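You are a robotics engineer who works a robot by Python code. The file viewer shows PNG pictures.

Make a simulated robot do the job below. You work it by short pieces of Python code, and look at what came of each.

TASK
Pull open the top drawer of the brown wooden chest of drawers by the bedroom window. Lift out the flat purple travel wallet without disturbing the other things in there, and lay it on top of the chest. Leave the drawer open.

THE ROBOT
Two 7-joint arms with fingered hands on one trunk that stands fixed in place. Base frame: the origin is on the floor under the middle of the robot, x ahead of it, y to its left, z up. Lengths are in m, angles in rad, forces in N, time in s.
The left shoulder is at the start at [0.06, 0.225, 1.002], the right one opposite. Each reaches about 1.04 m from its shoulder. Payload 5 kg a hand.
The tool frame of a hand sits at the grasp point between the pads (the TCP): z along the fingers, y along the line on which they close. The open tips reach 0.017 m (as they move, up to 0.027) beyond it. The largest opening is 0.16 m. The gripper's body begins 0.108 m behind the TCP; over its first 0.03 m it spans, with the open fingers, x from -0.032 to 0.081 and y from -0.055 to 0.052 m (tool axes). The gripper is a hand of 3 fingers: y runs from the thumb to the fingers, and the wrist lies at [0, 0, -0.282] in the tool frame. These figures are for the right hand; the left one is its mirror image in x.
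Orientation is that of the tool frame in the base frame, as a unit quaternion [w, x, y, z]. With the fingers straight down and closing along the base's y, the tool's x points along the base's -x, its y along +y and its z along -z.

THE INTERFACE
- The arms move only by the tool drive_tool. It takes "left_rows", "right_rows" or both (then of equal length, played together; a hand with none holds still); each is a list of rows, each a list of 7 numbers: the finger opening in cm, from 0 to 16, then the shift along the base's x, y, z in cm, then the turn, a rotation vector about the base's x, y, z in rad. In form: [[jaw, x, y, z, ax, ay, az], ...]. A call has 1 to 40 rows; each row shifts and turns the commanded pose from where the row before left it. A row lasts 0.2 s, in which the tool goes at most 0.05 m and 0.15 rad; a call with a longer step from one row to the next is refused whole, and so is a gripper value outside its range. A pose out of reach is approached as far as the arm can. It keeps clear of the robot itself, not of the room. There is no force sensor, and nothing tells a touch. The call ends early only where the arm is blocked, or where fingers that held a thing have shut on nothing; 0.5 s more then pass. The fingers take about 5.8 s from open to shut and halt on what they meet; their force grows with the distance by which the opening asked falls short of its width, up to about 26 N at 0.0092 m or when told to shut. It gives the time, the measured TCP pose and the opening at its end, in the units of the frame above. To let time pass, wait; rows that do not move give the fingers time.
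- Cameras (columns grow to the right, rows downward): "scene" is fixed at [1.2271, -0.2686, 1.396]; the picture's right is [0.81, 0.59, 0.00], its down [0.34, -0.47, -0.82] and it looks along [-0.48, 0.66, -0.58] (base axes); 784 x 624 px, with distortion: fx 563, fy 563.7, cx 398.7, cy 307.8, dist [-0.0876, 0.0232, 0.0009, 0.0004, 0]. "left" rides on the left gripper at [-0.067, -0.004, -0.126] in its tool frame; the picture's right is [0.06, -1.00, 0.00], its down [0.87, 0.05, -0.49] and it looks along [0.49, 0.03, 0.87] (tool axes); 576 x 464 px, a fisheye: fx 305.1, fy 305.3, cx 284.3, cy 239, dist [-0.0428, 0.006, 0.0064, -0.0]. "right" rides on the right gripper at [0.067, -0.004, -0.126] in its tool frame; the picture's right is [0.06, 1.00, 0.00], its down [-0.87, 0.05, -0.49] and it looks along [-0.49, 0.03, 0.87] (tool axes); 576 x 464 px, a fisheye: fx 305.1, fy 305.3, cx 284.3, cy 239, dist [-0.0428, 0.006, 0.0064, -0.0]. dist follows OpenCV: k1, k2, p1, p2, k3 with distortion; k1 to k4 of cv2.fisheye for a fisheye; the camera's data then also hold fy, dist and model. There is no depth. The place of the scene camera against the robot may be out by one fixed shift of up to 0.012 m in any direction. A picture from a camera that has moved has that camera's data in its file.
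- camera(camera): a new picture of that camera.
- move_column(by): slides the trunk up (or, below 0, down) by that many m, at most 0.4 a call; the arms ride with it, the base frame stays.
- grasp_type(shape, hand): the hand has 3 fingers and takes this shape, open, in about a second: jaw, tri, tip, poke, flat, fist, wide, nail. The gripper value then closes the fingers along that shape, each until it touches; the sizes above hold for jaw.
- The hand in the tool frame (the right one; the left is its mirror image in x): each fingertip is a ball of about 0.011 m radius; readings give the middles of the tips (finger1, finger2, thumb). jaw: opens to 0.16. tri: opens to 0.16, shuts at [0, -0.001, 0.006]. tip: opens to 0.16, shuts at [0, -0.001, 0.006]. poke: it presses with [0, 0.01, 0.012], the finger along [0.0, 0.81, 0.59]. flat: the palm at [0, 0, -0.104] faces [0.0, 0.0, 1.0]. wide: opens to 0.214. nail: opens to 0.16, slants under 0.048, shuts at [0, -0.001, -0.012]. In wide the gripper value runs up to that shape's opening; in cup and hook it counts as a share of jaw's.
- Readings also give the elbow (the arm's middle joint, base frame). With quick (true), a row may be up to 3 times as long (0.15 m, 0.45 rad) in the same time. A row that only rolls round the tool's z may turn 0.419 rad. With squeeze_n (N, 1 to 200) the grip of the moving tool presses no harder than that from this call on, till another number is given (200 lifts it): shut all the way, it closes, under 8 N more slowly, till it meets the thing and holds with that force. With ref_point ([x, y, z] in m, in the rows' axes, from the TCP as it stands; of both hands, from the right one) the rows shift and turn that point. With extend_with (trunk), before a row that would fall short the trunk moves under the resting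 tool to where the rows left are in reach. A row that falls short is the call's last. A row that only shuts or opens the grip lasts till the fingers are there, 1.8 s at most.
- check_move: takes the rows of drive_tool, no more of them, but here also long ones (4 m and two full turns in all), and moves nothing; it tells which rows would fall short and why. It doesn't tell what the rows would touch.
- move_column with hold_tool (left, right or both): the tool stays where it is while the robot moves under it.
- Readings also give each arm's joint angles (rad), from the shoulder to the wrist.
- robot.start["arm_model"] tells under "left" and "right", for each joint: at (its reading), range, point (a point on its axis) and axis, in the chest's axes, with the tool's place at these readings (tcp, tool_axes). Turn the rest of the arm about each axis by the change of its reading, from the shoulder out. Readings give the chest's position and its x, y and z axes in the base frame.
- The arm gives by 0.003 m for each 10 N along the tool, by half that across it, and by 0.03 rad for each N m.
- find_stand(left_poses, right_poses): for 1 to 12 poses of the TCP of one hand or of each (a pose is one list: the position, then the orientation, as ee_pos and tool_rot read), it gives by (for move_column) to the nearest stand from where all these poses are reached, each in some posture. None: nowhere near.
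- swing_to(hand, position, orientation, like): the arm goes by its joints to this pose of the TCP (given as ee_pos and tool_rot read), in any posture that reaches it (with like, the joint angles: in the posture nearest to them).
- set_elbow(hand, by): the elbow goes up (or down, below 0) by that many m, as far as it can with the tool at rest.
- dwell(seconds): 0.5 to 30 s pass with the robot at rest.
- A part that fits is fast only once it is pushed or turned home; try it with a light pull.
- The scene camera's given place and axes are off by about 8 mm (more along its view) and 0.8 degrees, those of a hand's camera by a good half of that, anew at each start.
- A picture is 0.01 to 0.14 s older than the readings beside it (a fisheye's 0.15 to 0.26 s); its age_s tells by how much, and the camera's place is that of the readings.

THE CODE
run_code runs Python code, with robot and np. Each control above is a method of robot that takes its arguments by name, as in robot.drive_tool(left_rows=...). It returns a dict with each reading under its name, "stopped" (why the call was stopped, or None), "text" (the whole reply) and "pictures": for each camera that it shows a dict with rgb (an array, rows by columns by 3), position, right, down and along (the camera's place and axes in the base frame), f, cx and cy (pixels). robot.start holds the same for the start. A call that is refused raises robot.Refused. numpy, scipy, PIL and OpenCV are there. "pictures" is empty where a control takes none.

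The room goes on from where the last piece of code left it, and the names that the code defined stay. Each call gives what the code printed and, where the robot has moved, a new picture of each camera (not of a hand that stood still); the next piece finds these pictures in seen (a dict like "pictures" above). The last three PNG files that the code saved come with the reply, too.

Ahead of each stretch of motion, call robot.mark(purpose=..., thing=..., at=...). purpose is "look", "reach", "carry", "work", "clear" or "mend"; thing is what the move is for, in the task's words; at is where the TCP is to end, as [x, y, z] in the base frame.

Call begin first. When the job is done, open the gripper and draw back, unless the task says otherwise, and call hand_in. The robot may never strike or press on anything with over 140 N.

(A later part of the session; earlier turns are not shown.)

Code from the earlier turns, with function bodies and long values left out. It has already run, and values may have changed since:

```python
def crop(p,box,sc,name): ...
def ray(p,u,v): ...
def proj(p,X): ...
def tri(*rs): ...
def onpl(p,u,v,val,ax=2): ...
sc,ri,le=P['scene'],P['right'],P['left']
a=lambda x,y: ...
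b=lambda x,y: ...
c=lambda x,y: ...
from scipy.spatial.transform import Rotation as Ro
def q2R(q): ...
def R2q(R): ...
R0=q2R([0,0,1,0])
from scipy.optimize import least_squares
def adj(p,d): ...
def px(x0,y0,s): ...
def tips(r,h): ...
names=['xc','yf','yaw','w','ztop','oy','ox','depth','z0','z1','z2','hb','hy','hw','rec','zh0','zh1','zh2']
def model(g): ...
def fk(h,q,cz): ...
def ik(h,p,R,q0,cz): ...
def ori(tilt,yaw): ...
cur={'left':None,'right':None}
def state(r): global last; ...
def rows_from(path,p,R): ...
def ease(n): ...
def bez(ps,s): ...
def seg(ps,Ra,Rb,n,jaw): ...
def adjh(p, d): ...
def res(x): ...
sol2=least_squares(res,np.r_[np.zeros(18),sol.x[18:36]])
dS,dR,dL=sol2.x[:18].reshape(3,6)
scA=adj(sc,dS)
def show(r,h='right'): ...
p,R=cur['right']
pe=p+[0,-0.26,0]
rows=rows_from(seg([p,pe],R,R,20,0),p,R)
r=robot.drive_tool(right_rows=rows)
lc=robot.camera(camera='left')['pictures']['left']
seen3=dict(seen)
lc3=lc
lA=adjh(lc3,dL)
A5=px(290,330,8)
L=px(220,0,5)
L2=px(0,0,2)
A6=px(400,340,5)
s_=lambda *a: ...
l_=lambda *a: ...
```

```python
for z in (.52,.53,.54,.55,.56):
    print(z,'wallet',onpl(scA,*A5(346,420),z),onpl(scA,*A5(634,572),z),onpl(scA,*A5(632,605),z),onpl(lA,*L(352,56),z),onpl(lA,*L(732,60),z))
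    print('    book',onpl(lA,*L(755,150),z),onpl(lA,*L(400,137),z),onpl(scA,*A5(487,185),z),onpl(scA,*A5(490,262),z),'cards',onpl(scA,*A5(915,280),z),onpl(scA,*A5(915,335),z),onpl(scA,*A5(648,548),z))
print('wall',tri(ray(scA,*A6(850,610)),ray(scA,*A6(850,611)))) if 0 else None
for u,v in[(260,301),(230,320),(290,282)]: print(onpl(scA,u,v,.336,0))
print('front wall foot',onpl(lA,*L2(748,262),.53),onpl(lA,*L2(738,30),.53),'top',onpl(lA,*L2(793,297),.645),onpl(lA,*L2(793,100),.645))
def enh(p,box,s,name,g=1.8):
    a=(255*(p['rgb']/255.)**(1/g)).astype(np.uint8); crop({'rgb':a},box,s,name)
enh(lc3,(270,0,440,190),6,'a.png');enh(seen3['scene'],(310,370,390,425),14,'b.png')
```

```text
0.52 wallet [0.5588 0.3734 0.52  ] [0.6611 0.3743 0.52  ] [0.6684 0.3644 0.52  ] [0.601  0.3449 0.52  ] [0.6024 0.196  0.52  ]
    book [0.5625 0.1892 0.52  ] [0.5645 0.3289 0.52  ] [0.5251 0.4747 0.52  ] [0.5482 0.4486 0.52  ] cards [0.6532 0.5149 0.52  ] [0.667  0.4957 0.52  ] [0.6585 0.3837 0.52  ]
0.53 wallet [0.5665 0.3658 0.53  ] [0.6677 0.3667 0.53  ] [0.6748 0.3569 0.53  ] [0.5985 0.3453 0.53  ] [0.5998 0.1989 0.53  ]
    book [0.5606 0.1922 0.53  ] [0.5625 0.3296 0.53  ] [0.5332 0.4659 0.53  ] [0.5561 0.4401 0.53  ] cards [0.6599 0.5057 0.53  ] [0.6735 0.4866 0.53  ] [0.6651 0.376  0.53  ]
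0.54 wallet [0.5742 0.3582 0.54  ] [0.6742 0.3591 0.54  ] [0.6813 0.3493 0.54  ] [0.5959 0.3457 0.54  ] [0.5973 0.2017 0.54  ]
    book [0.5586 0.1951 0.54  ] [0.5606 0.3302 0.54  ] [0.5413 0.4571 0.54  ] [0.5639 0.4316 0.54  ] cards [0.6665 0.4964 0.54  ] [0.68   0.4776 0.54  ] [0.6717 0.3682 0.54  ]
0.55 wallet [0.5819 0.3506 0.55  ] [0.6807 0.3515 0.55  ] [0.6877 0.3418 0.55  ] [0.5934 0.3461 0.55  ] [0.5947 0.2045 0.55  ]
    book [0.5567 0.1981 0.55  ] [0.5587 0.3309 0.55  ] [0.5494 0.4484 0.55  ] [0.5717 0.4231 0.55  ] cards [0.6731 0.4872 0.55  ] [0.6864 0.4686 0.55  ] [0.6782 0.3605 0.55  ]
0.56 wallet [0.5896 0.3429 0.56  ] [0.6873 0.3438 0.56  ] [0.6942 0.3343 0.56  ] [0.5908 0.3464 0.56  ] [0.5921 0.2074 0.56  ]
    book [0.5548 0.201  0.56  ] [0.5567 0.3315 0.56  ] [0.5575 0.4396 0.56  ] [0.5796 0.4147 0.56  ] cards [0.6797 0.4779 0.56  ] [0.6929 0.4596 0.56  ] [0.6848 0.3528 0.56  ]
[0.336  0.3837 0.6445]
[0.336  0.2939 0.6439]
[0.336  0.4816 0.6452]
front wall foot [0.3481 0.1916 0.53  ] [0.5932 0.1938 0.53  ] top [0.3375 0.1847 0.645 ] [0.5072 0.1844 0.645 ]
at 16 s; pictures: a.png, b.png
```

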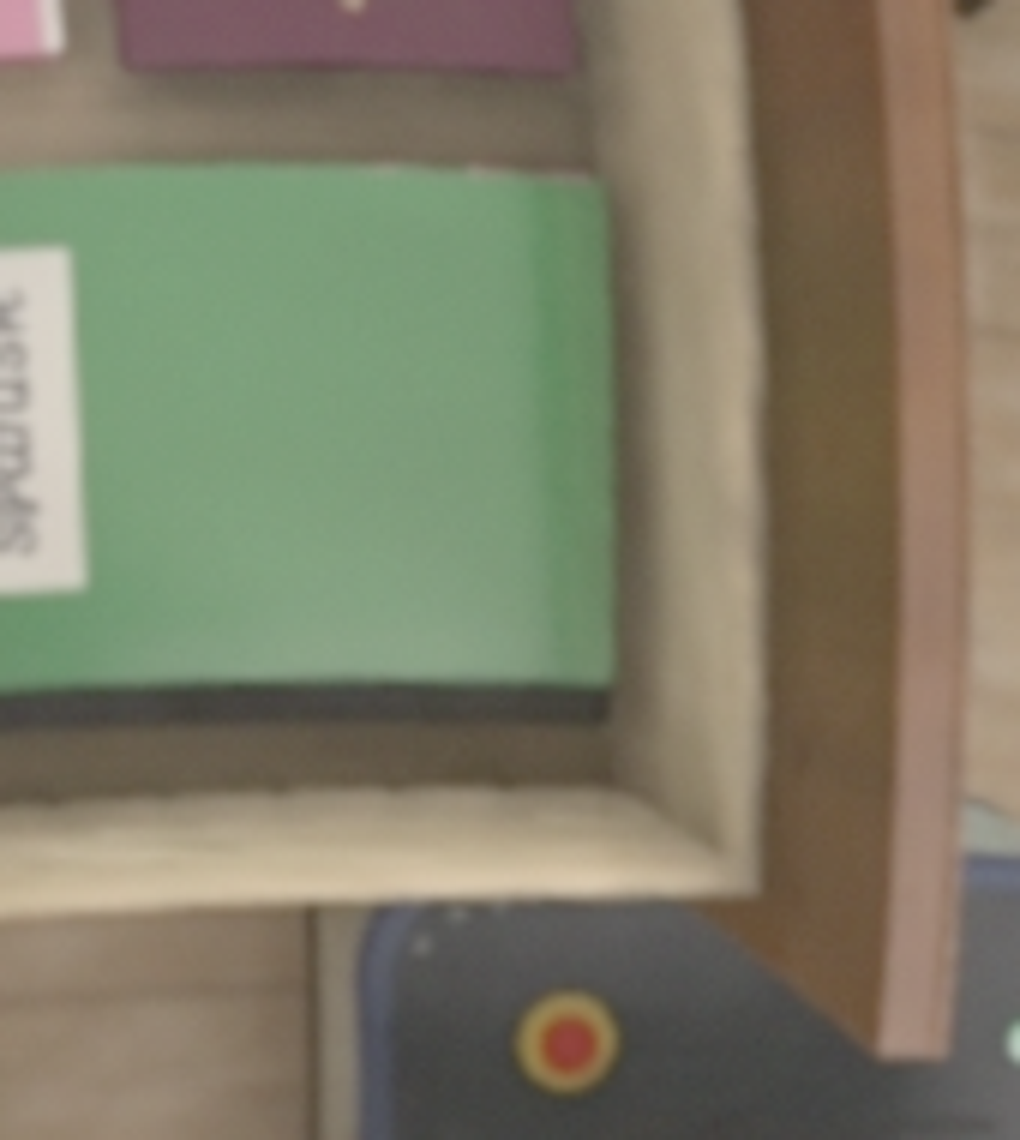

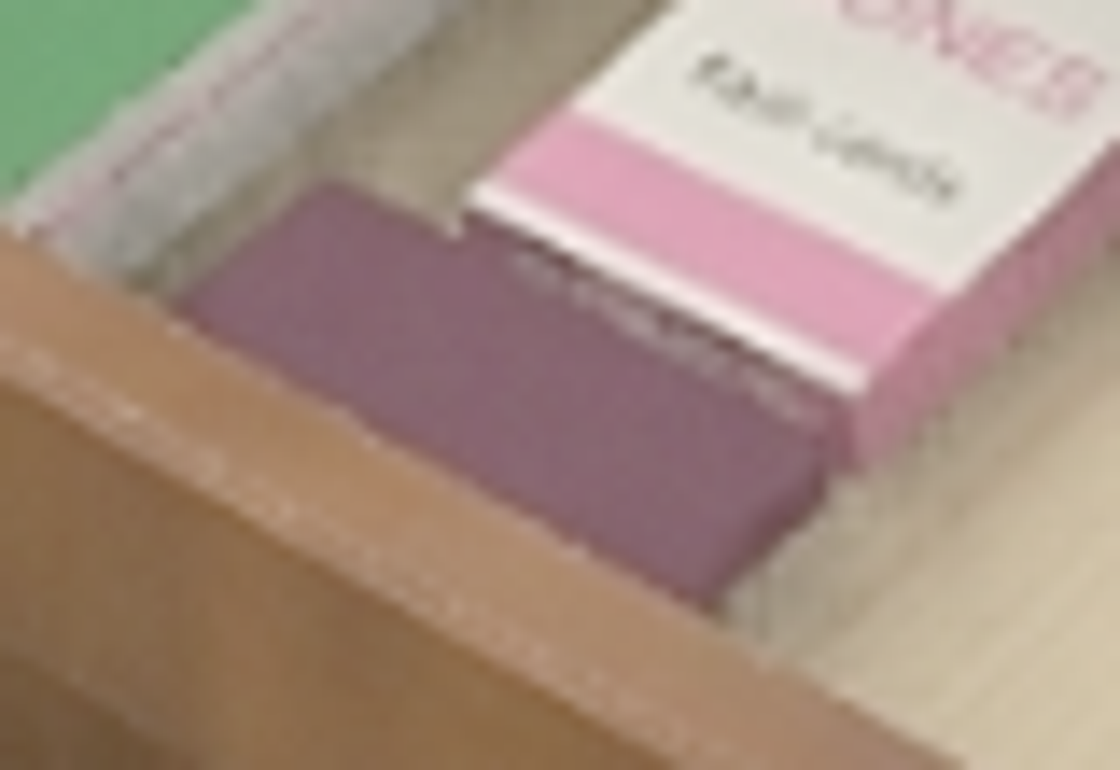

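```python
cz=.7735
for yaw in(90,-90):
    q=np.array(last['left_joint angles']);p,R=cur['left'];Rw=Ro.from_euler('z',yaw,degrees=True)*R0
    path=seg([p,[.636,.275,.93],[.636,.275,.76]],R,Rw,8,11)+[(np.array([.636,.275,z]),Rw,11) for z in(.65,.548,.83)]+[(np.array([.62,.56,z]),Rw,11) for z in(.83,.772)]
    for pp,RR,_ in path:
        q,e=ik('left',pp,RR,q,cz);pts=fk('left',q,cz)[2];print(pp.round(3),q.round(2),round(e,2),pts[3].round(2),pts[5].round(2))
    print(robot.check_move(left_rows=rows_from(path,p,R))['text'])
```

```text
[0.4   0.366 0.994] [ 0.2  -0.08  0.28  1.43 -1.16  2.28  0.81] 0.0 [0.07 0.35 1.16] [0.4  0.37 1.28]
[0.452 0.346 0.976] [ 0.17  0.04  0.31  1.37 -1.15  2.22  1.11] 0.0 [0.11 0.36 1.15] [0.45 0.35 1.26]
[0.515 0.321 0.946] [ 0.11  0.19  0.32  1.29 -1.15  2.14  1.48] 0.0 [0.17 0.36 1.14] [0.52 0.32 1.23]
[0.572 0.3   0.905] [ 0.07  0.33  0.31  1.23 -1.13  2.05  1.86] 0.0 [0.23 0.35 1.12] [0.57 0.3  1.19]
[0.61  0.285 0.858] [ 0.06  0.43  0.29  1.22 -1.08  1.92  2.24] 0.0 [0.26 0.35 1.1 ] [0.61 0.29 1.14]
[0.63  0.277 0.811] [ 0.06  0.48  0.27  1.27 -1.03  1.79  2.58] 0.0 [0.28 0.34 1.09] [0.63 0.28 1.09]
[0.636 0.275 0.774] [ 0.08  0.51  0.25  1.33 -0.98  1.67  2.82] 0.0 [0.29 0.35 1.08] [0.64 0.28 1.06]
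[0.636 0.275 0.76 ] [ 0.08  0.51  0.25  1.36 -0.96  1.63  2.91] 0.0 [0.29 0.35 1.08] [0.64 0.27 1.04]
[0.636 0.275 0.65 ] [-0.02  0.58 -0.01  1.53 -0.74  1.26  3.  ] 0.01 [0.31 0.33 1.07] [0.64 0.28 0.93]
[0.636 0.275 0.548] [-0.11  0.72 -0.24  1.61 -0.52  0.96  3.  ] 0.01 [0.35 0.3  1.04] [0.64 0.28 0.83]
[0.636 0.275 0.83 ] [-0.28  0.5  -0.27  1.19 -0.78  1.79  2.65] 0.01 [0.28 0.29 1.11] [0.64 0.27 1.11]
[0.62 0.56 0.83] [ 0.21  0.62 -0.33  0.71 -0.82  2.06  1.96] 0.02 [0.31 0.39 1.04] [0.62 0.56 1.11]
[0.62  0.56  0.772] [ 0.23  0.59 -0.3   0.93 -0.71  1.8   2.12] 0.01 [0.3  0.4  1.04] [0.62 0.56 1.05]
every row is in reach
left fingertips at the last pose, as now bent (base frame): [[0.528, 0.575, 0.766], [0.528, 0.545, 0.766], [0.711, 0.56, 0.767]]
[0.4   0.366 0.994] [ 0.2  -0.08  0.28  1.43 -1.16  2.28  0.68] 0.0 [0.07 0.35 1.16] [0.4  0.37 1.28]
[0.452 0.346 0.976] [ 0.17  0.04  0.31  1.37 -1.15  2.22  0.62] 0.0 [0.11 0.36 1.15] [0.45 0.35 1.26]
[0.515 0.321 0.946] [ 0.14  0.19  0.35  1.29 -1.16  2.15  0.49] 0.0 [0.17 0.36 1.14] [0.52 0.32 1.23]
[0.572 0.3   0.905] [ 0.13  0.34  0.38  1.23 -1.16  2.06  0.3 ] 0.0 [0.23 0.36 1.12] [0.57 0.3  1.19]
[0.61  0.285 0.858] [ 0.14  0.44  0.42  1.22 -1.15  1.95  0.12] 0.0 [0.26 0.36 1.1 ] [0.61 0.28 1.14]
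[0.63  0.277 0.811] [ 0.18  0.51  0.46  1.27 -1.13  1.83 -0.03] 0.0 [0.28 0.36 1.08] [0.63 0.28 1.09]
[0.636 0.275 0.774] [ 0.22  0.54  0.49  1.33 -1.12  1.73 -0.14] 0.0 [0.29 0.37 1.07] [0.64 0.28 1.06]
[0.636 0.275 0.76 ] [ 0.24  0.54  0.5   1.36 -1.12  1.69 -0.17] 0.0 [0.29 0.37 1.07] [0.64 0.27 1.04]
[0.636 0.275 0.65 ] [ 0.32  0.63  0.5   1.53 -1.1   1.4   0.02] 0.0 [0.32 0.39 1.04] [0.64 0.27 0.93]
[0.636 0.275 0.548] [ 0.36  0.76  0.47  1.61 -1.14  1.19  0.18] 0.0 [0.35 0.4  0.99] [0.64 0.27 0.83]
[0.636 0.275 0.83 ] [ 0.16  0.53  0.47  1.19 -1.19  1.92 -0.33] 0.01 [0.29 0.36 1.08] [0.64 0.27 1.11]
[0.62 0.56 0.83] [ 0.47  0.62  0.32  0.71 -1.27  2.14 -1.07] 0.02 [0.3  0.43 1.02] [0.62 0.56 1.11]
[0.62  0.56  0.772] [ 0.56  0.6   0.38  0.93 -1.16  1.9  -0.87] 0.01 [0.28 0.45 1.02] [0.62 0.56 1.05]
every row is in reach
left fingertips at the last pose, as now bent (base frame): [[0.71, 0.545, 0.766], [0.71, 0.575, 0.766], [0.527, 0.56, 0.767]]
at 16 s; pictures: scene
```

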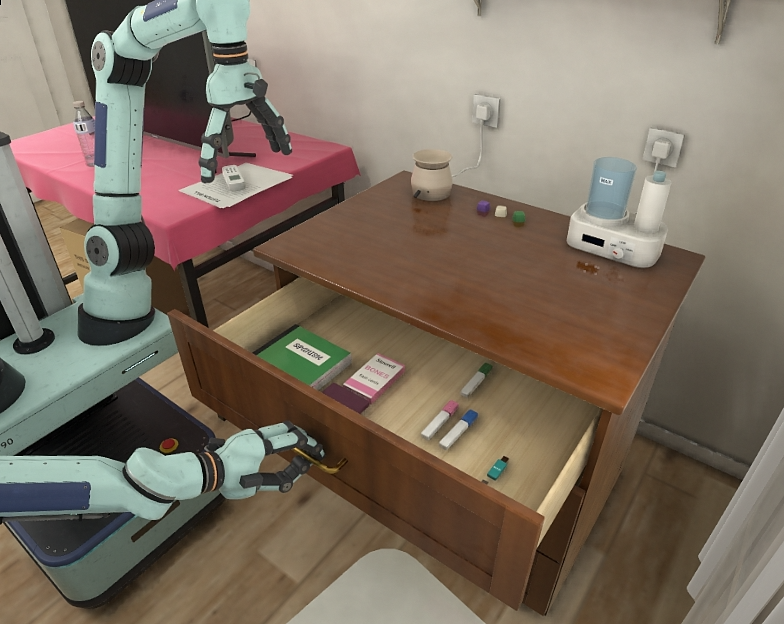

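```python
p,R=cur['right'];zt=R.apply([0,0,1])
ds=[0,.001,.003,.005,.008,.012,.02,.035,.055,.075,.09,.098,.1]
js=[.5,1.2,1.8,2.3,2.8,3.3,3.8,4.3,4.8,5,5,5,5]
path=[(p-zt*d,R,j) for d,j in zip(ds,js)]
robot.mark(purpose='clear',thing='handle of the top drawer',at=[float(v) for v in path[-1][0]])
r=robot.drive_tool(right_rows=rows_from(path,p,R));state(r);show(r)
p,R=cur['left']
for yaw in(90,97):
    Rw=Ro.from_euler('z',yaw,degrees=True)*R0
    path=seg([p,[.636,.28,.97],[.636,.28,.86],[.636,.28,.70]],R,Rw,20,11)+[(np.array([.636,.278,z]),Rw,11) for z in(.66,.62,.58,.548,.58,.62,.66,.7,.74,.78,.81)]+[(np.array([.636,y,.81]),Rw,11) for y in(.32,.36,.4,.44,.48,.52,.56)]+[(np.array([.636,.56,.77]),Rw,11)]
    print(robot.check_move(left_rows=rows_from(path,p,R))['text'])
crop(seen['scene'],(190,40,300,190),7,'a.png')
print((proj(scA,p+R.apply([[-.067,-.004,-.126],[-.081,.01,-.138],[-.095,.01,-.145],[-.035,0,-.14]]))-[190,40])*7+3)
```

```text
None
time_s: 20.0
right_ee_pos: [0.6951, 0.0573, 0.6588]
right_tool_rot: [0.103, 0.065, 0.838, 0.532]
right_gripper_width: 0.049
right_shape: jaw
right_fingertips: [[0.015, 0.0355, 0.0063], [-0.015, 0.0347, 0.0074], [-0.0001, -0.037, 0.0045]]
right_joint angles: [0.529, 1.066, 0.927, 1.658, -0.12, 0.443, -1.644]
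right_elbow: [0.3877, -0.4316, 0.8799]
right joints allow a turn about the tool's z of: [5.76, -1.92]
trunk travel left (down, up): [-0.16, 0.43]
chest position: [0.0003, -0.0005, 0.7728]
chest axes: [[1.0, 0.0, -0.0001], [0.0, 1.0, 0.0], [0.0001, 0.0, 1.0]]
every row is in reach
left fingertips at the last pose, as now bent (base frame): [[0.545, 0.574, 0.764], [0.545, 0.544, 0.764], [0.728, 0.559, 0.765]]
every row is in reach
left fingertips at the last pose, as now bent (base frame): [[0.544, 0.563, 0.764], [0.547, 0.533, 0.764], [0.727, 0.571, 0.765]]
[[482.1387 406.3616]
 [556.7015 352.4684]
 [592.5642 331.1894]
 [400.5834 328.3447]]
at 20 s; pictures: scene, right, a.png
```

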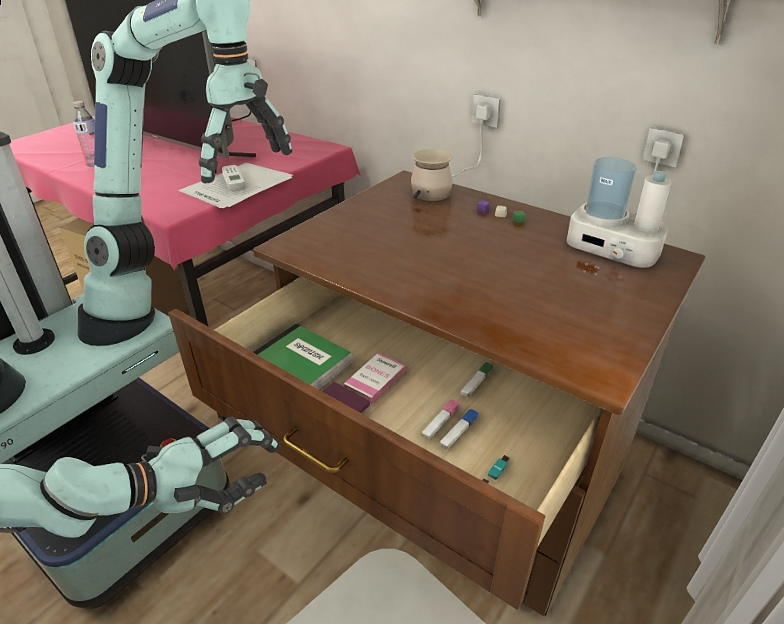

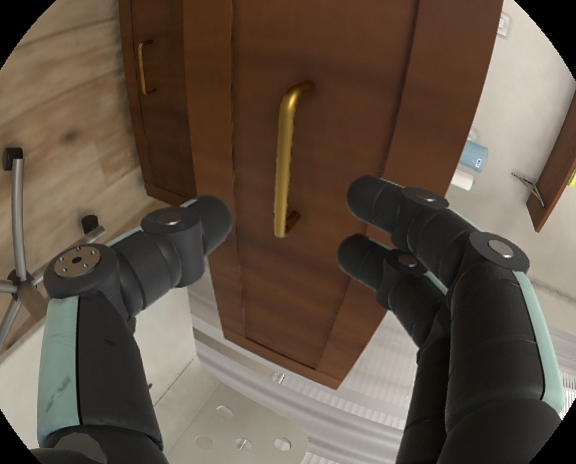

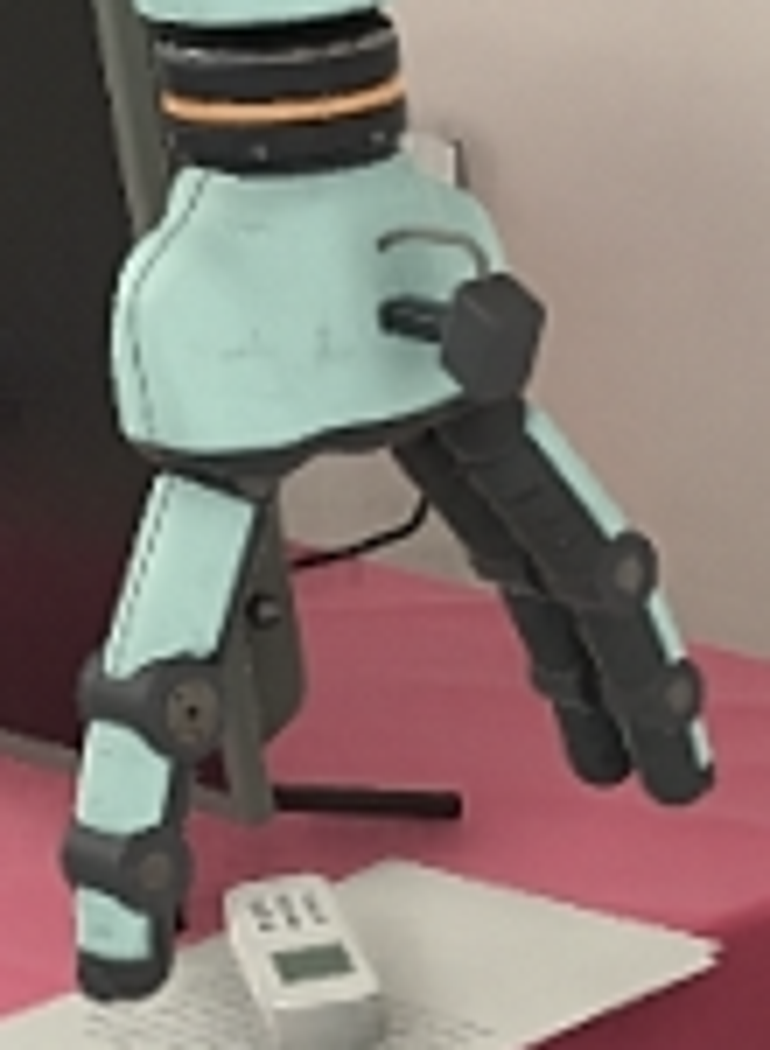

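```python
p,R=cur['left'];Rw=Ro.from_euler('z',90,degrees=True)*R0
robot.mark(purpose='reach',thing='purple travel wallet',at=[.636,.277,.548])
cmd=np.array([.636,.278,.68])
path=seg([p,[.60,.29,.98],[.636,.278,.86],cmd],R,Rw,20,11.2)
r=robot.drive_tool(left_rows=rows_from(path,p,R));state(r);show(r,'left')
```

```text
None
time_s: 24.4
left_ee_pos: [0.6356, 0.2774, 0.6806]
left_tool_rot: [0.0, -0.707, 0.708, 0.0]
left_gripper_width: 0.1114
left_shape: jaw
left_fingertips: [[-0.0153, 0.0662, 0.0072], [0.0143, 0.0661, 0.0071], [-0.0002, -0.0679, 0.0039]]
left_joint angles: [0.075, 0.555, 0.155, 1.487, -0.864, 1.381, 3.007]
left_elbow: [0.3017, 0.3498, 1.0699]
left joints allow a turn about the tool's z of: [6.109, 0.0]
trunk travel left (down, up): [-0.16, 0.43]
chest position: [0.0015, 0.0007, 0.7718]
chest axes: [[1.0, 0.0, -0.0002], [0.0, 1.0, 0.0001], [0.0002, -0.0001, 1.0]]
at 24 s; pictures: scene, left
```

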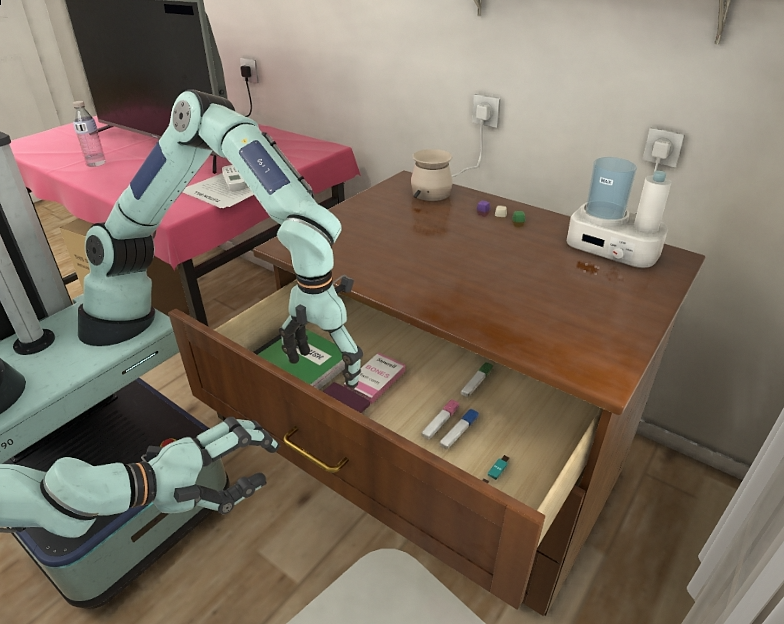

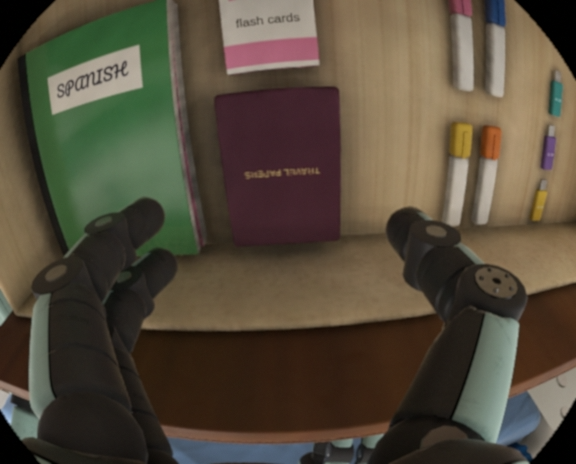

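```python
r4=dict(last);seen4=dict(seen)
def avg(cam,n=6):
    ps=[robot.camera(camera=cam)['pictures'][cam] for _ in range(n)]
    p=dict(ps[-1]);p['rgb']=np.mean([q['rgb'] for q in ps],0).round().astype(np.uint8);return p
l4=avg('left');s4=avg('scene')
enh(l4,(170,50,370,270),5,'a.png',1.5);enh(l4,(100,170,460,310),3,'b.png',1.8);enh(s4,(270,320,420,425),7,'c.png',1.6)
```

```text
at 24 s; pictures: a.png, b.png, c.png
```

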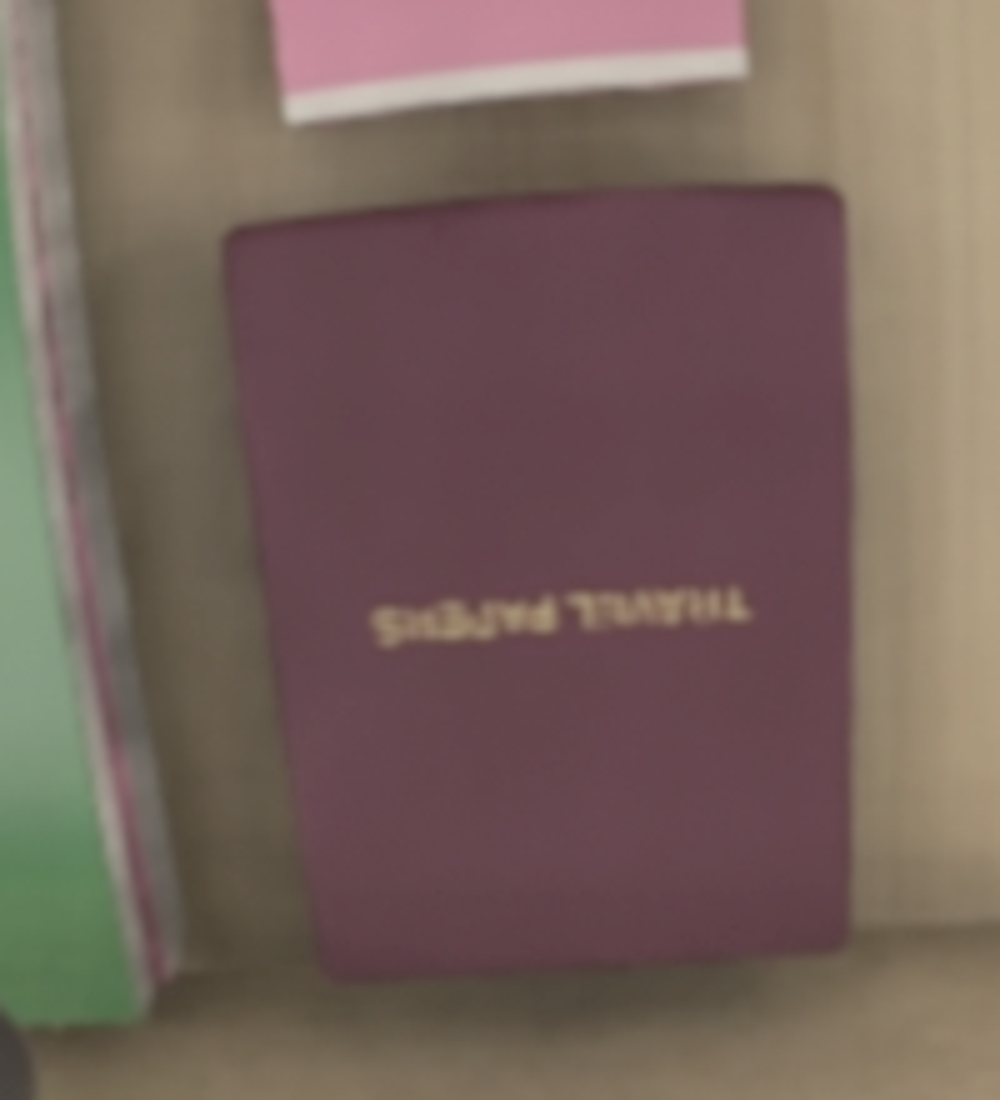

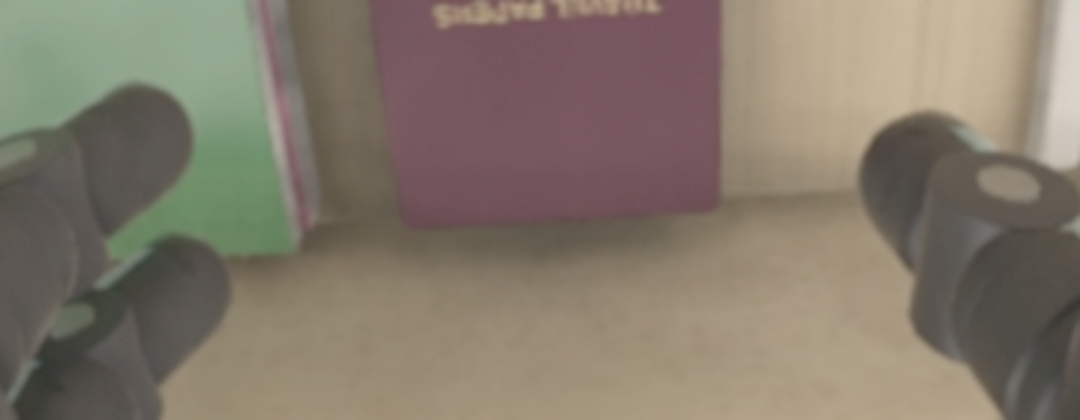

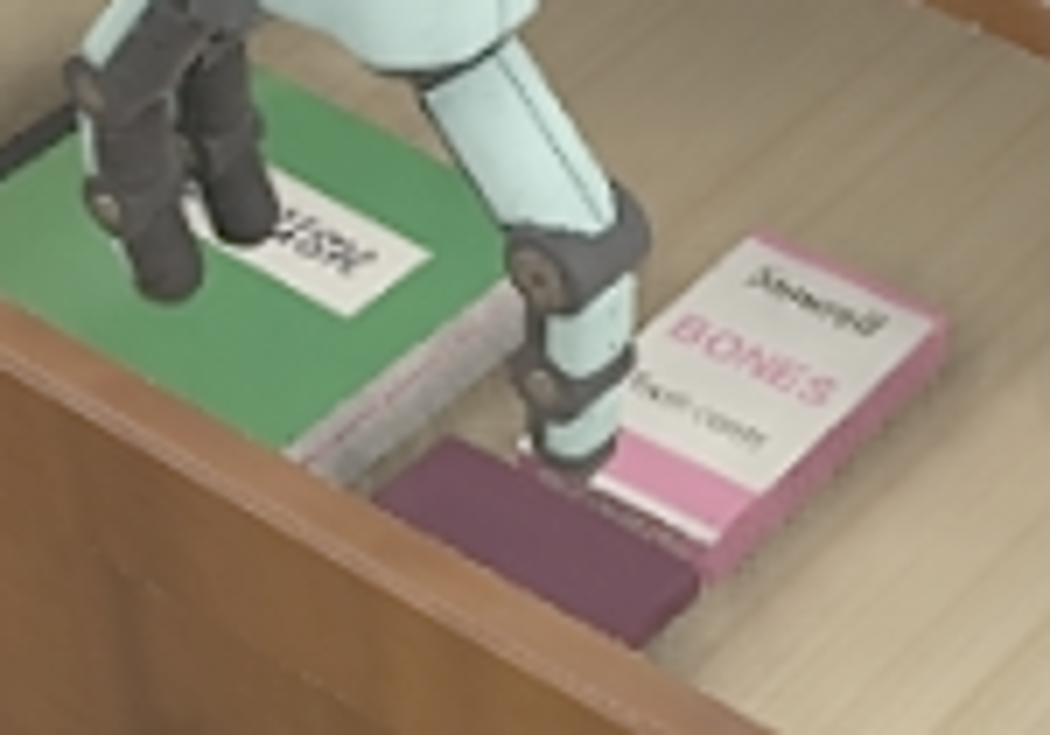

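```python
E=px(170,50,5);F=px(100,170,3);A7=px(270,320,7)
t4=tips(r4,'left')
pts=[{'s':A7(432,255),'m':(140,44),'k':L(195,214)},
     {'s':A7(348,319),'m':(143,87),'k':L(308,206)},
     {'s':A7(517,446),'m':E(285,126),'k':L(302,42)},
     {'s':A7(713,547),'m':E(749,76)},
     {'s':A7(450,434),'m':E(222,232)},
     {'s':A7(697,570),'m':E(845,188)},
     {'m':E(372,628),'k':L(543,8)}]
X0=[[.53,.405,.56],[.53,.365,.56],[.6,.363,.546],[.675,.363,.546],[.585,.35,.545],[.685,.35,.545],[.6,.275,.545]]
def res2(x):
    r=list(res(x[:36]))
    cams={'s':adj(sc,x[:6]),'m':adjh(l4,x[12:18]),'k':adjh(lc3,x[12:18])}
    for X,uv in [(t4[0],F(138,137)),(t4[1],F(184,286)),(t4[2],F(925,174))]: r+=list((proj(cams['m'],X)[0]-uv)/2.)
    for X,uv in [(t4[0],A7(243,213)),(t4[1],A7(167,270)),(t4[2],A7(573,438))]: r+=list((proj(cams['s'],X)[0]-uv)/1.)
    r.append(x[36]/.002)
    for i,ob in enumerate(pts):
        X=x[37+3*i:40+3*i]
        for k,uv in ob.items(): r+=list((proj(cams[k],X-([0,x[36],0] if k=='k' else np.zeros(3)))[0]-uv)/.6)
    return np.array(r)
sol3=least_squares(res2,np.r_[sol2.x,0,np.ravel(X0)])
print(sol3.fun[len(sol2.fun):].round(1));print(sol3.x[:18].reshape(3,6),sol3.x[36]);print(sol3.x[37:].reshape(-1,3))
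print({k:float(v) for k,v in zip(names,sol3.x[18:36].round(4))})
cov=np.linalg.inv(sol3.jac.T@sol3.jac);print(np.sqrt(np.diag(cov))[37:].reshape(-1,3))
dS,dR,dL=sol3.x[:18].reshape(3,6);scA=adj(sc,dS);mA=adjh(l4,dL)
zw=sol3.x[37:].reshape(-1,3)[4:6,2].mean();zb=sol3.x[37:].reshape(-1,3)[:2,2].mean()
print('wallet',[onpl(mA,*E(*u),zw) for u in[(222,232),(845,188),(849,950),(323,982),(268,610),(854,590)]])
print('book top',[onpl(mA,*E(*u),zb) for u in[(8,230),(62,600),(143,1015)]])
for z in(.525,.53,.535): print(z,'book foot',[onpl(mA,*E(*u),z) for u in[(72,230),(127,600),(180,965)]],'wall foot',onpl(mA,*E(950,925),z),'scene wallet foot',onpl(scA,*A7(697,597),z),'cards foot',onpl(scA,*A7(711,588),z))
```

```text
[-0.2  0.1 -0.8 -0.8 -0.3 -0.1  0.1  0.   0.4 -0.2 -0.1 -1.6 -0.  -0.   0.2 -0.1 -0.2  0.3 -0.  -0.3 -0.2  0.1  0.  -0.1  0.  -1.1 -0.1  0.3 -0.3 -0.   0.1
 -0.3  0.1  0.1 -0.1 -0.2 -0.   0.1 -0.1  0.9 -0.2 -0.3  0.3  0.   0.1 -0.1  0.1]
[[-0.0028 -0.0162 -0.0108 -0.0058  0.0003  0.0011]
 [-0.0005  0.0013  0.0049 -0.0059 -0.0071  0.0031]
 [ 0.0013 -0.0053 -0.0002 -0.0022  0.0043  0.0077]] -1.4089318083943198e-05
[[0.5309 0.4035 0.5619]
 [0.5302 0.364  0.563 ]
 [0.6002 0.3613 0.5493]
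 [0.6764 0.3638 0.548 ]
 [0.5903 0.3444 0.5615]
 [0.6887 0.3439 0.5622]
 [0.608  0.2754 0.5652]]
{'xc': 0.7214, 'yf': 0.4342, 'yaw': -0.0036, 'w': 0.4049, 'ztop': 0.7536, 'oy': 0.0163, 'ox': 0.0169, 'depth': 0.5669, 'z0': 0.027, 'z1': 0.2553, 'z2': 0.4943, 'hb': 0.0605, 'hy': 0.0325, 'hw': 0.0569, 'rec': -0.0021, 'zh0': 0.1423, 'zh1': 0.3813, 'zh2': 0.6188}
[[0.001  0.0009 0.002 ]
 [0.001  0.0008 0.0019]
 [0.0007 0.0007 0.002 ]
 [0.0008 0.0008 0.002 ]
 [0.0009 0.0007 0.0022]
 [0.0008 0.0007 0.0018]
 [0.0008 0.0012 0.0035]]
wallet [array([0.5903, 0.3444, 0.5618]), array([0.6888, 0.344 , 0.5618]), array([0.6883, 0.2062, 0.5618]), array([0.5895, 0.2065, 0.5618]), array([0.5901, 0.2794, 0.5618]), array([0.6886, 0.2758, 0.5618])]
book top [array([0.5545, 0.351 , 0.5625]), array([0.5541, 0.2856, 0.5625]), array([0.5528, 0.202 , 0.5625])]
0.525 book foot [array([0.5535, 0.3489, 0.525 ]), array([0.5539, 0.2742, 0.525 ]), array([0.55  , 0.1916, 0.525 ])] wall foot [0.7173 0.1893 0.525 ] scene wallet foot [0.6708 0.3625 0.525 ] cards foot [0.6719 0.3679 0.525 ]
0.53 book foot [array([0.5552, 0.3489, 0.53  ]), array([0.5555, 0.2755, 0.53  ]), array([0.5517, 0.1944, 0.53  ])] wall foot [0.716  0.1921 0.53  ] scene wallet foot [0.6741 0.3587 0.53  ] cards foot [0.6751 0.3641 0.53  ]
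0.535 book foot [array([0.5568, 0.3489, 0.535 ]), array([0.5571, 0.2769, 0.535 ]), array([0.5534, 0.1972, 0.535 ])] wall foot [0.7147 0.1949 0.535 ] scene wallet foot [0.6773 0.3549 0.535 ] cards foot [0.6783 0.3604 0.535 ]
at 24 s; pictures: none, as the robot has not moved
```

```python
p,R=cur['left']
robot.mark(purpose='reach',thing='purple travel wallet',at=[.639,.2755,.5615])
path=seg([p,[.639,.2755,.62],[.639,.2755,.592]],R,Rw,7,11.2)
r=robot.drive_tool(left_rows=rows_from(path,p,R));state(r);show(r,'left')
r5=dict(last);l5=avg('left');s5=avg('scene')
mB=adjh(l5,dL)
W=np.array([[.5903,.3444,.5618],[.6888,.344,.5618],[.6883,.2062,.5618],[.5895,.2065,.5618]])
print((proj(mB,W)-[100,60])*3+1)
enh(l5,(100,60,460,340),3,'a.png',1.6);enh(s5,(300,350,400,425),11,'b.png',1.6)
```

```text
None
time_s: 26.2
left_ee_pos: [0.6372, 0.2754, 0.591]
left_tool_rot: [0.001, -0.707, 0.708, 0.0]
left_gripper_width: 0.1114
left_shape: jaw
left_fingertips: [[-0.0153, 0.0662, 0.0072], [0.0143, 0.0661, 0.0071], [-0.0002, -0.0679, 0.0039]]
left_joint angles: [-0.07, 0.653, -0.134, 1.576, -0.634, 1.087, 3.014]
left_elbow: [0.3331, 0.3105, 1.0552]
left joints allow a turn about the tool's z of: [6.283, -2.094]
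trunk travel left (down, up): [-0.16, 0.43]
chest position: [-0.0012, 0.0006, 0.7713]
chest axes: [[1.0, 0.0, -0.0001], [0.0, 1.0, 0.0], [0.0001, 0.0, 1.0]]
[[228.198  120.5806]
 [805.4764  76.4111]
 [777.7521 720.6284]
 [350.993  745.2394]]
at 26 s; pictures: scene, left, a.png, b.png
```

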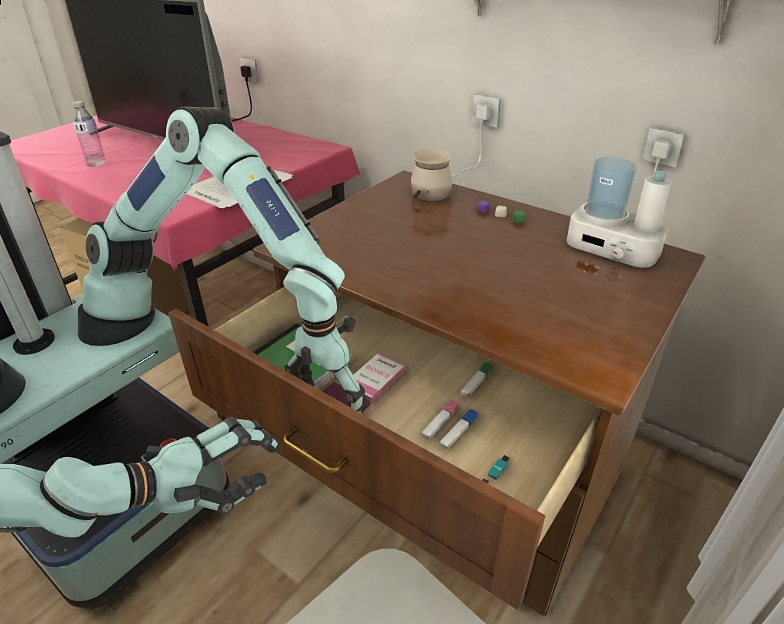

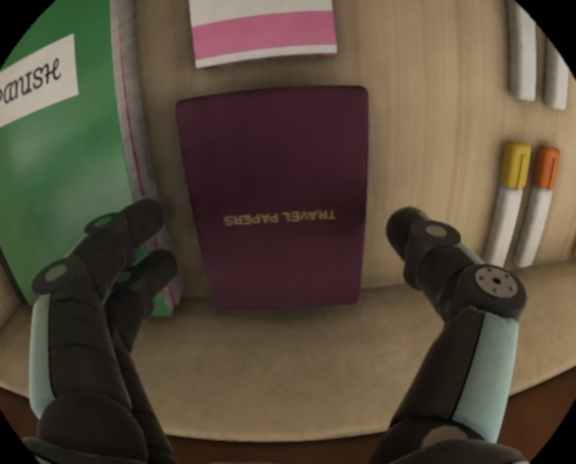

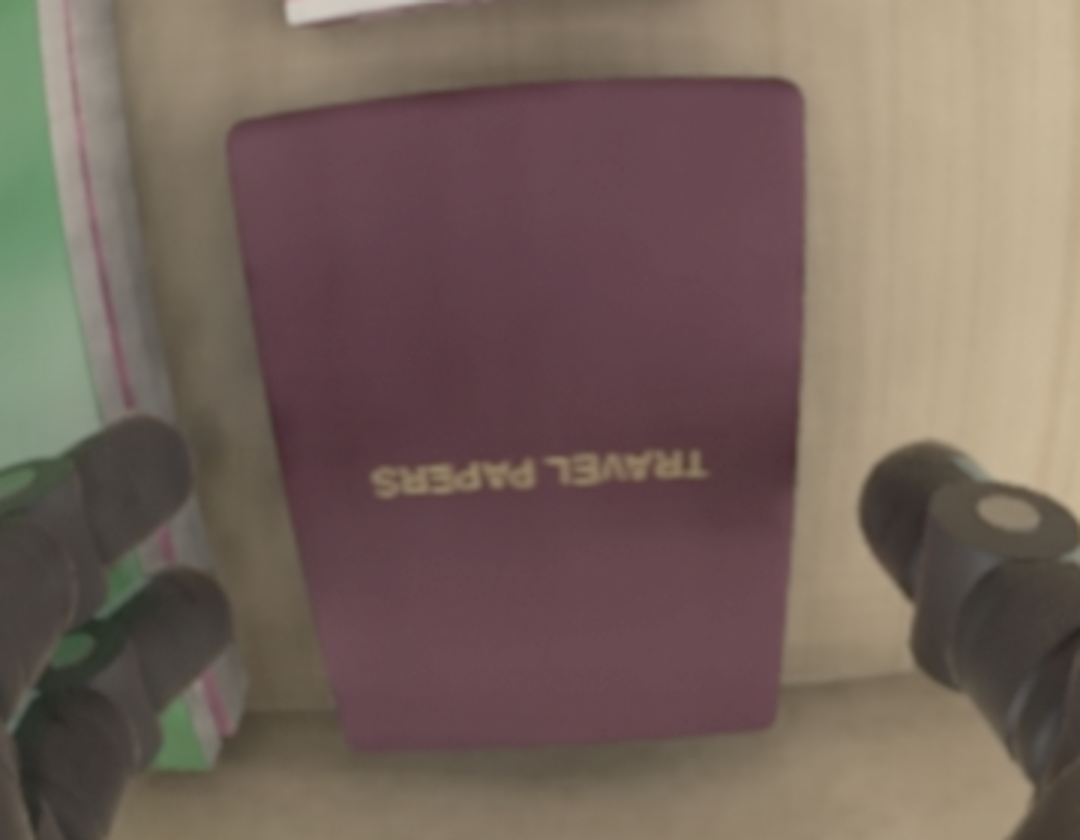

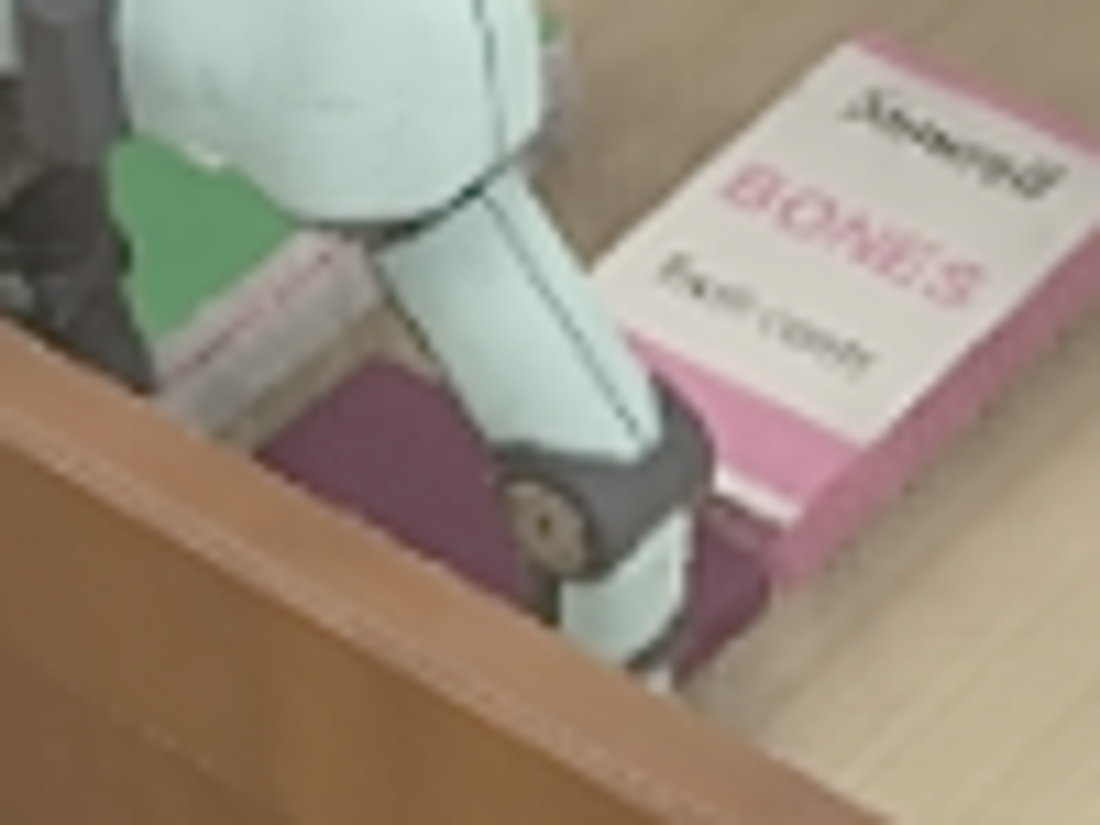

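```python
p,R=cur['left']
path=seg([p,p+[.0015,0,-.012],p+[.0015,0,-.0297]],R,R,5,11.2)
rows=rows_from(path,p,R)+[[0,0,0,0,0,0,0]]
r=robot.drive_tool(left_rows=rows,squeeze_n=10);state(r);show(r,'left')
l6=avg('left');enh(l6,(60,40,500,380),2.5,'a.png',1.6)
print((proj(adjh(l6,dL),W)-[60,40])*2.5+.75)
```

```text
None
time_s: 29.1
left_ee_pos: [0.6407, 0.274, 0.5641]
left_tool_rot: [0.001, -0.707, 0.708, 0.0]
left_gripper_width: 0.0949
left_shape: jaw
left_fingertips: [[-0.015, 0.0571, 0.006], [0.0155, 0.0583, 0.006], [-0.0007, -0.0594, 0.0047]]
left_joint angles: [-0.108, 0.703, -0.216, 1.587, -0.55, 1.005, 2.997]
left_elbow: [0.3458, 0.299, 1.0466]
left joints allow a turn about the tool's z of: [6.283, -1.92]
trunk travel left (down, up): [-0.16, 0.43]
chest position: [-0.0012, 0.0006, 0.7715]
chest axes: [[1.0, 0.0, -0.0001], [0.0, 1.0, 0.0], [0.0001, 0.0, 1.0]]
[[219.8901 168.0953]
 [806.5897 117.9558]
 [762.0234 732.1783]
 [364.4335 752.5733]]
at 29 s; pictures: scene, left, a.png
```

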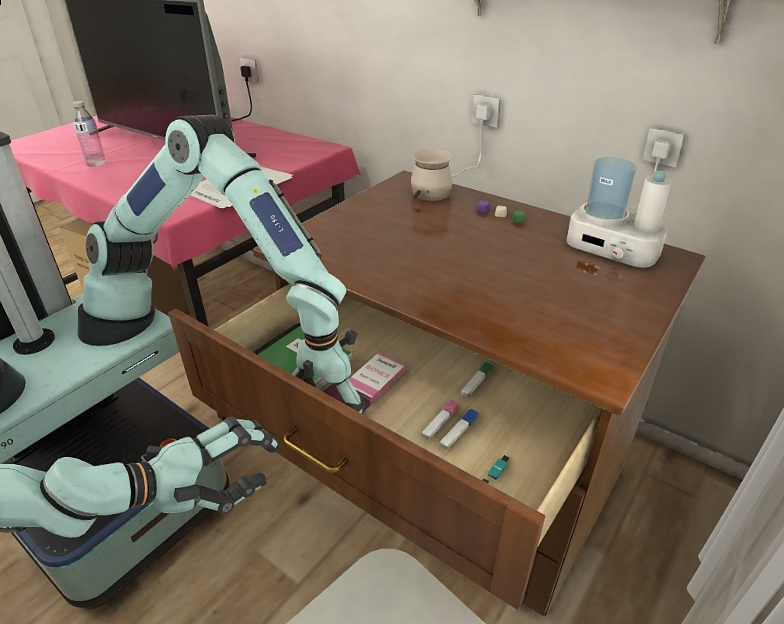

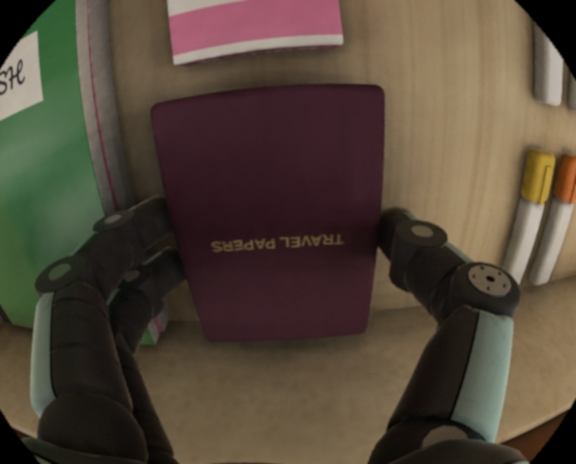

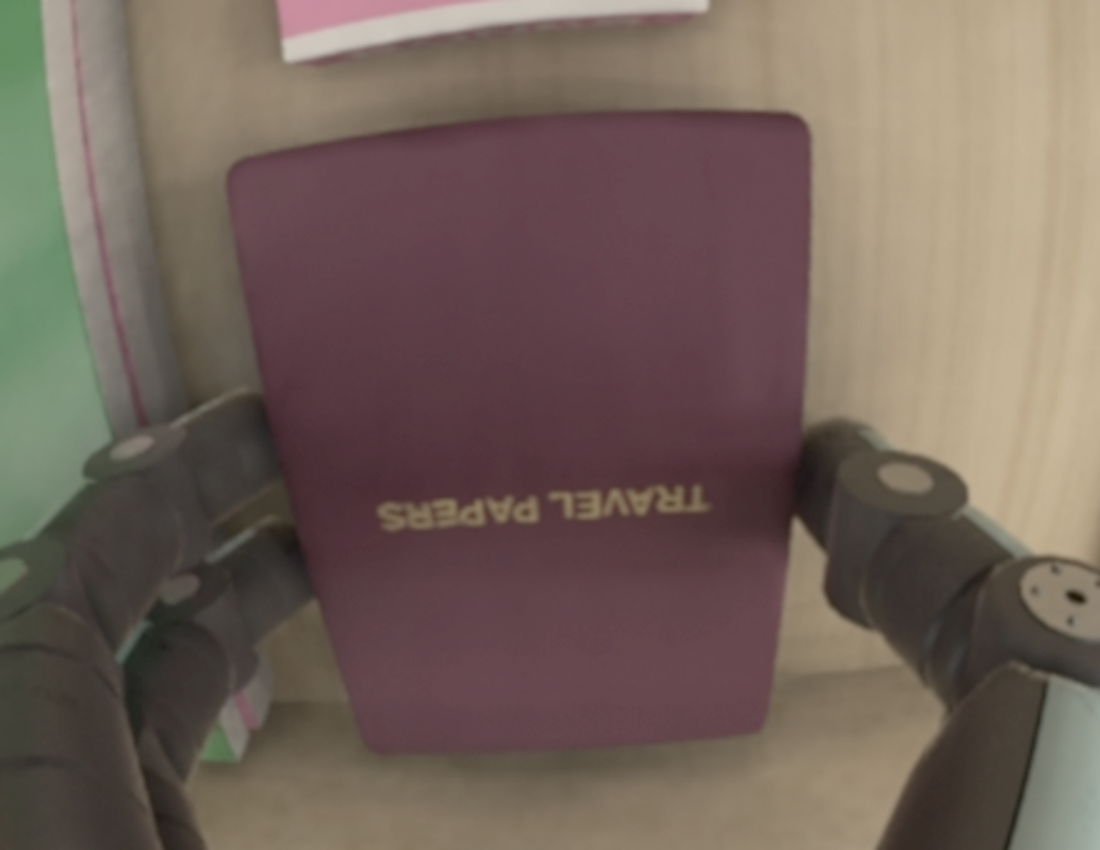

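```python
r6=dict(last)
p,R=cur['left']
robot.mark(purpose='carry',thing='purple travel wallet',at=[.62,.56,.773])
path=seg([p,p+[0,0,.04],p+[0,.008,.08]],R,R,8,0)
r=robot.drive_tool(left_rows=rows_from(path,p,R));state(r);show(r,'left')
l7=avg('left');s7=avg('scene');enh(l7,(60,40,500,380),2.5,'a.png',1.6);enh(s7,(280,335,400,425),9,'b.png',1.6)
```

```text
None
time_s: 31.0
left_ee_pos: [0.6419, 0.2838, 0.6422]
left_tool_rot: [0.002, -0.707, 0.708, 0.0]
left_gripper_width: 0.0945
left_shape: jaw
left_fingertips: [[-0.0146, 0.0572, 0.0061], [0.0147, 0.0571, 0.0059], [0.0002, -0.0604, 0.0057]]
left_joint angles: [-0.276, 0.63, -0.426, 1.513, -0.45, 1.194, 2.803]
left_elbow: [0.3197, 0.2757, 1.0749]
left joints allow a turn about the tool's z of: [6.109, -2.094]
trunk travel left (down, up): [-0.16, 0.43]
chest position: [-0.0012, 0.0006, 0.7708]
chest axes: [[1.0, 0.0, -0.0001], [0.0, 1.0, 0.0], [0.0001, 0.0, 1.0]]
at 31 s; pictures: scene, left, a.png, b.png
```

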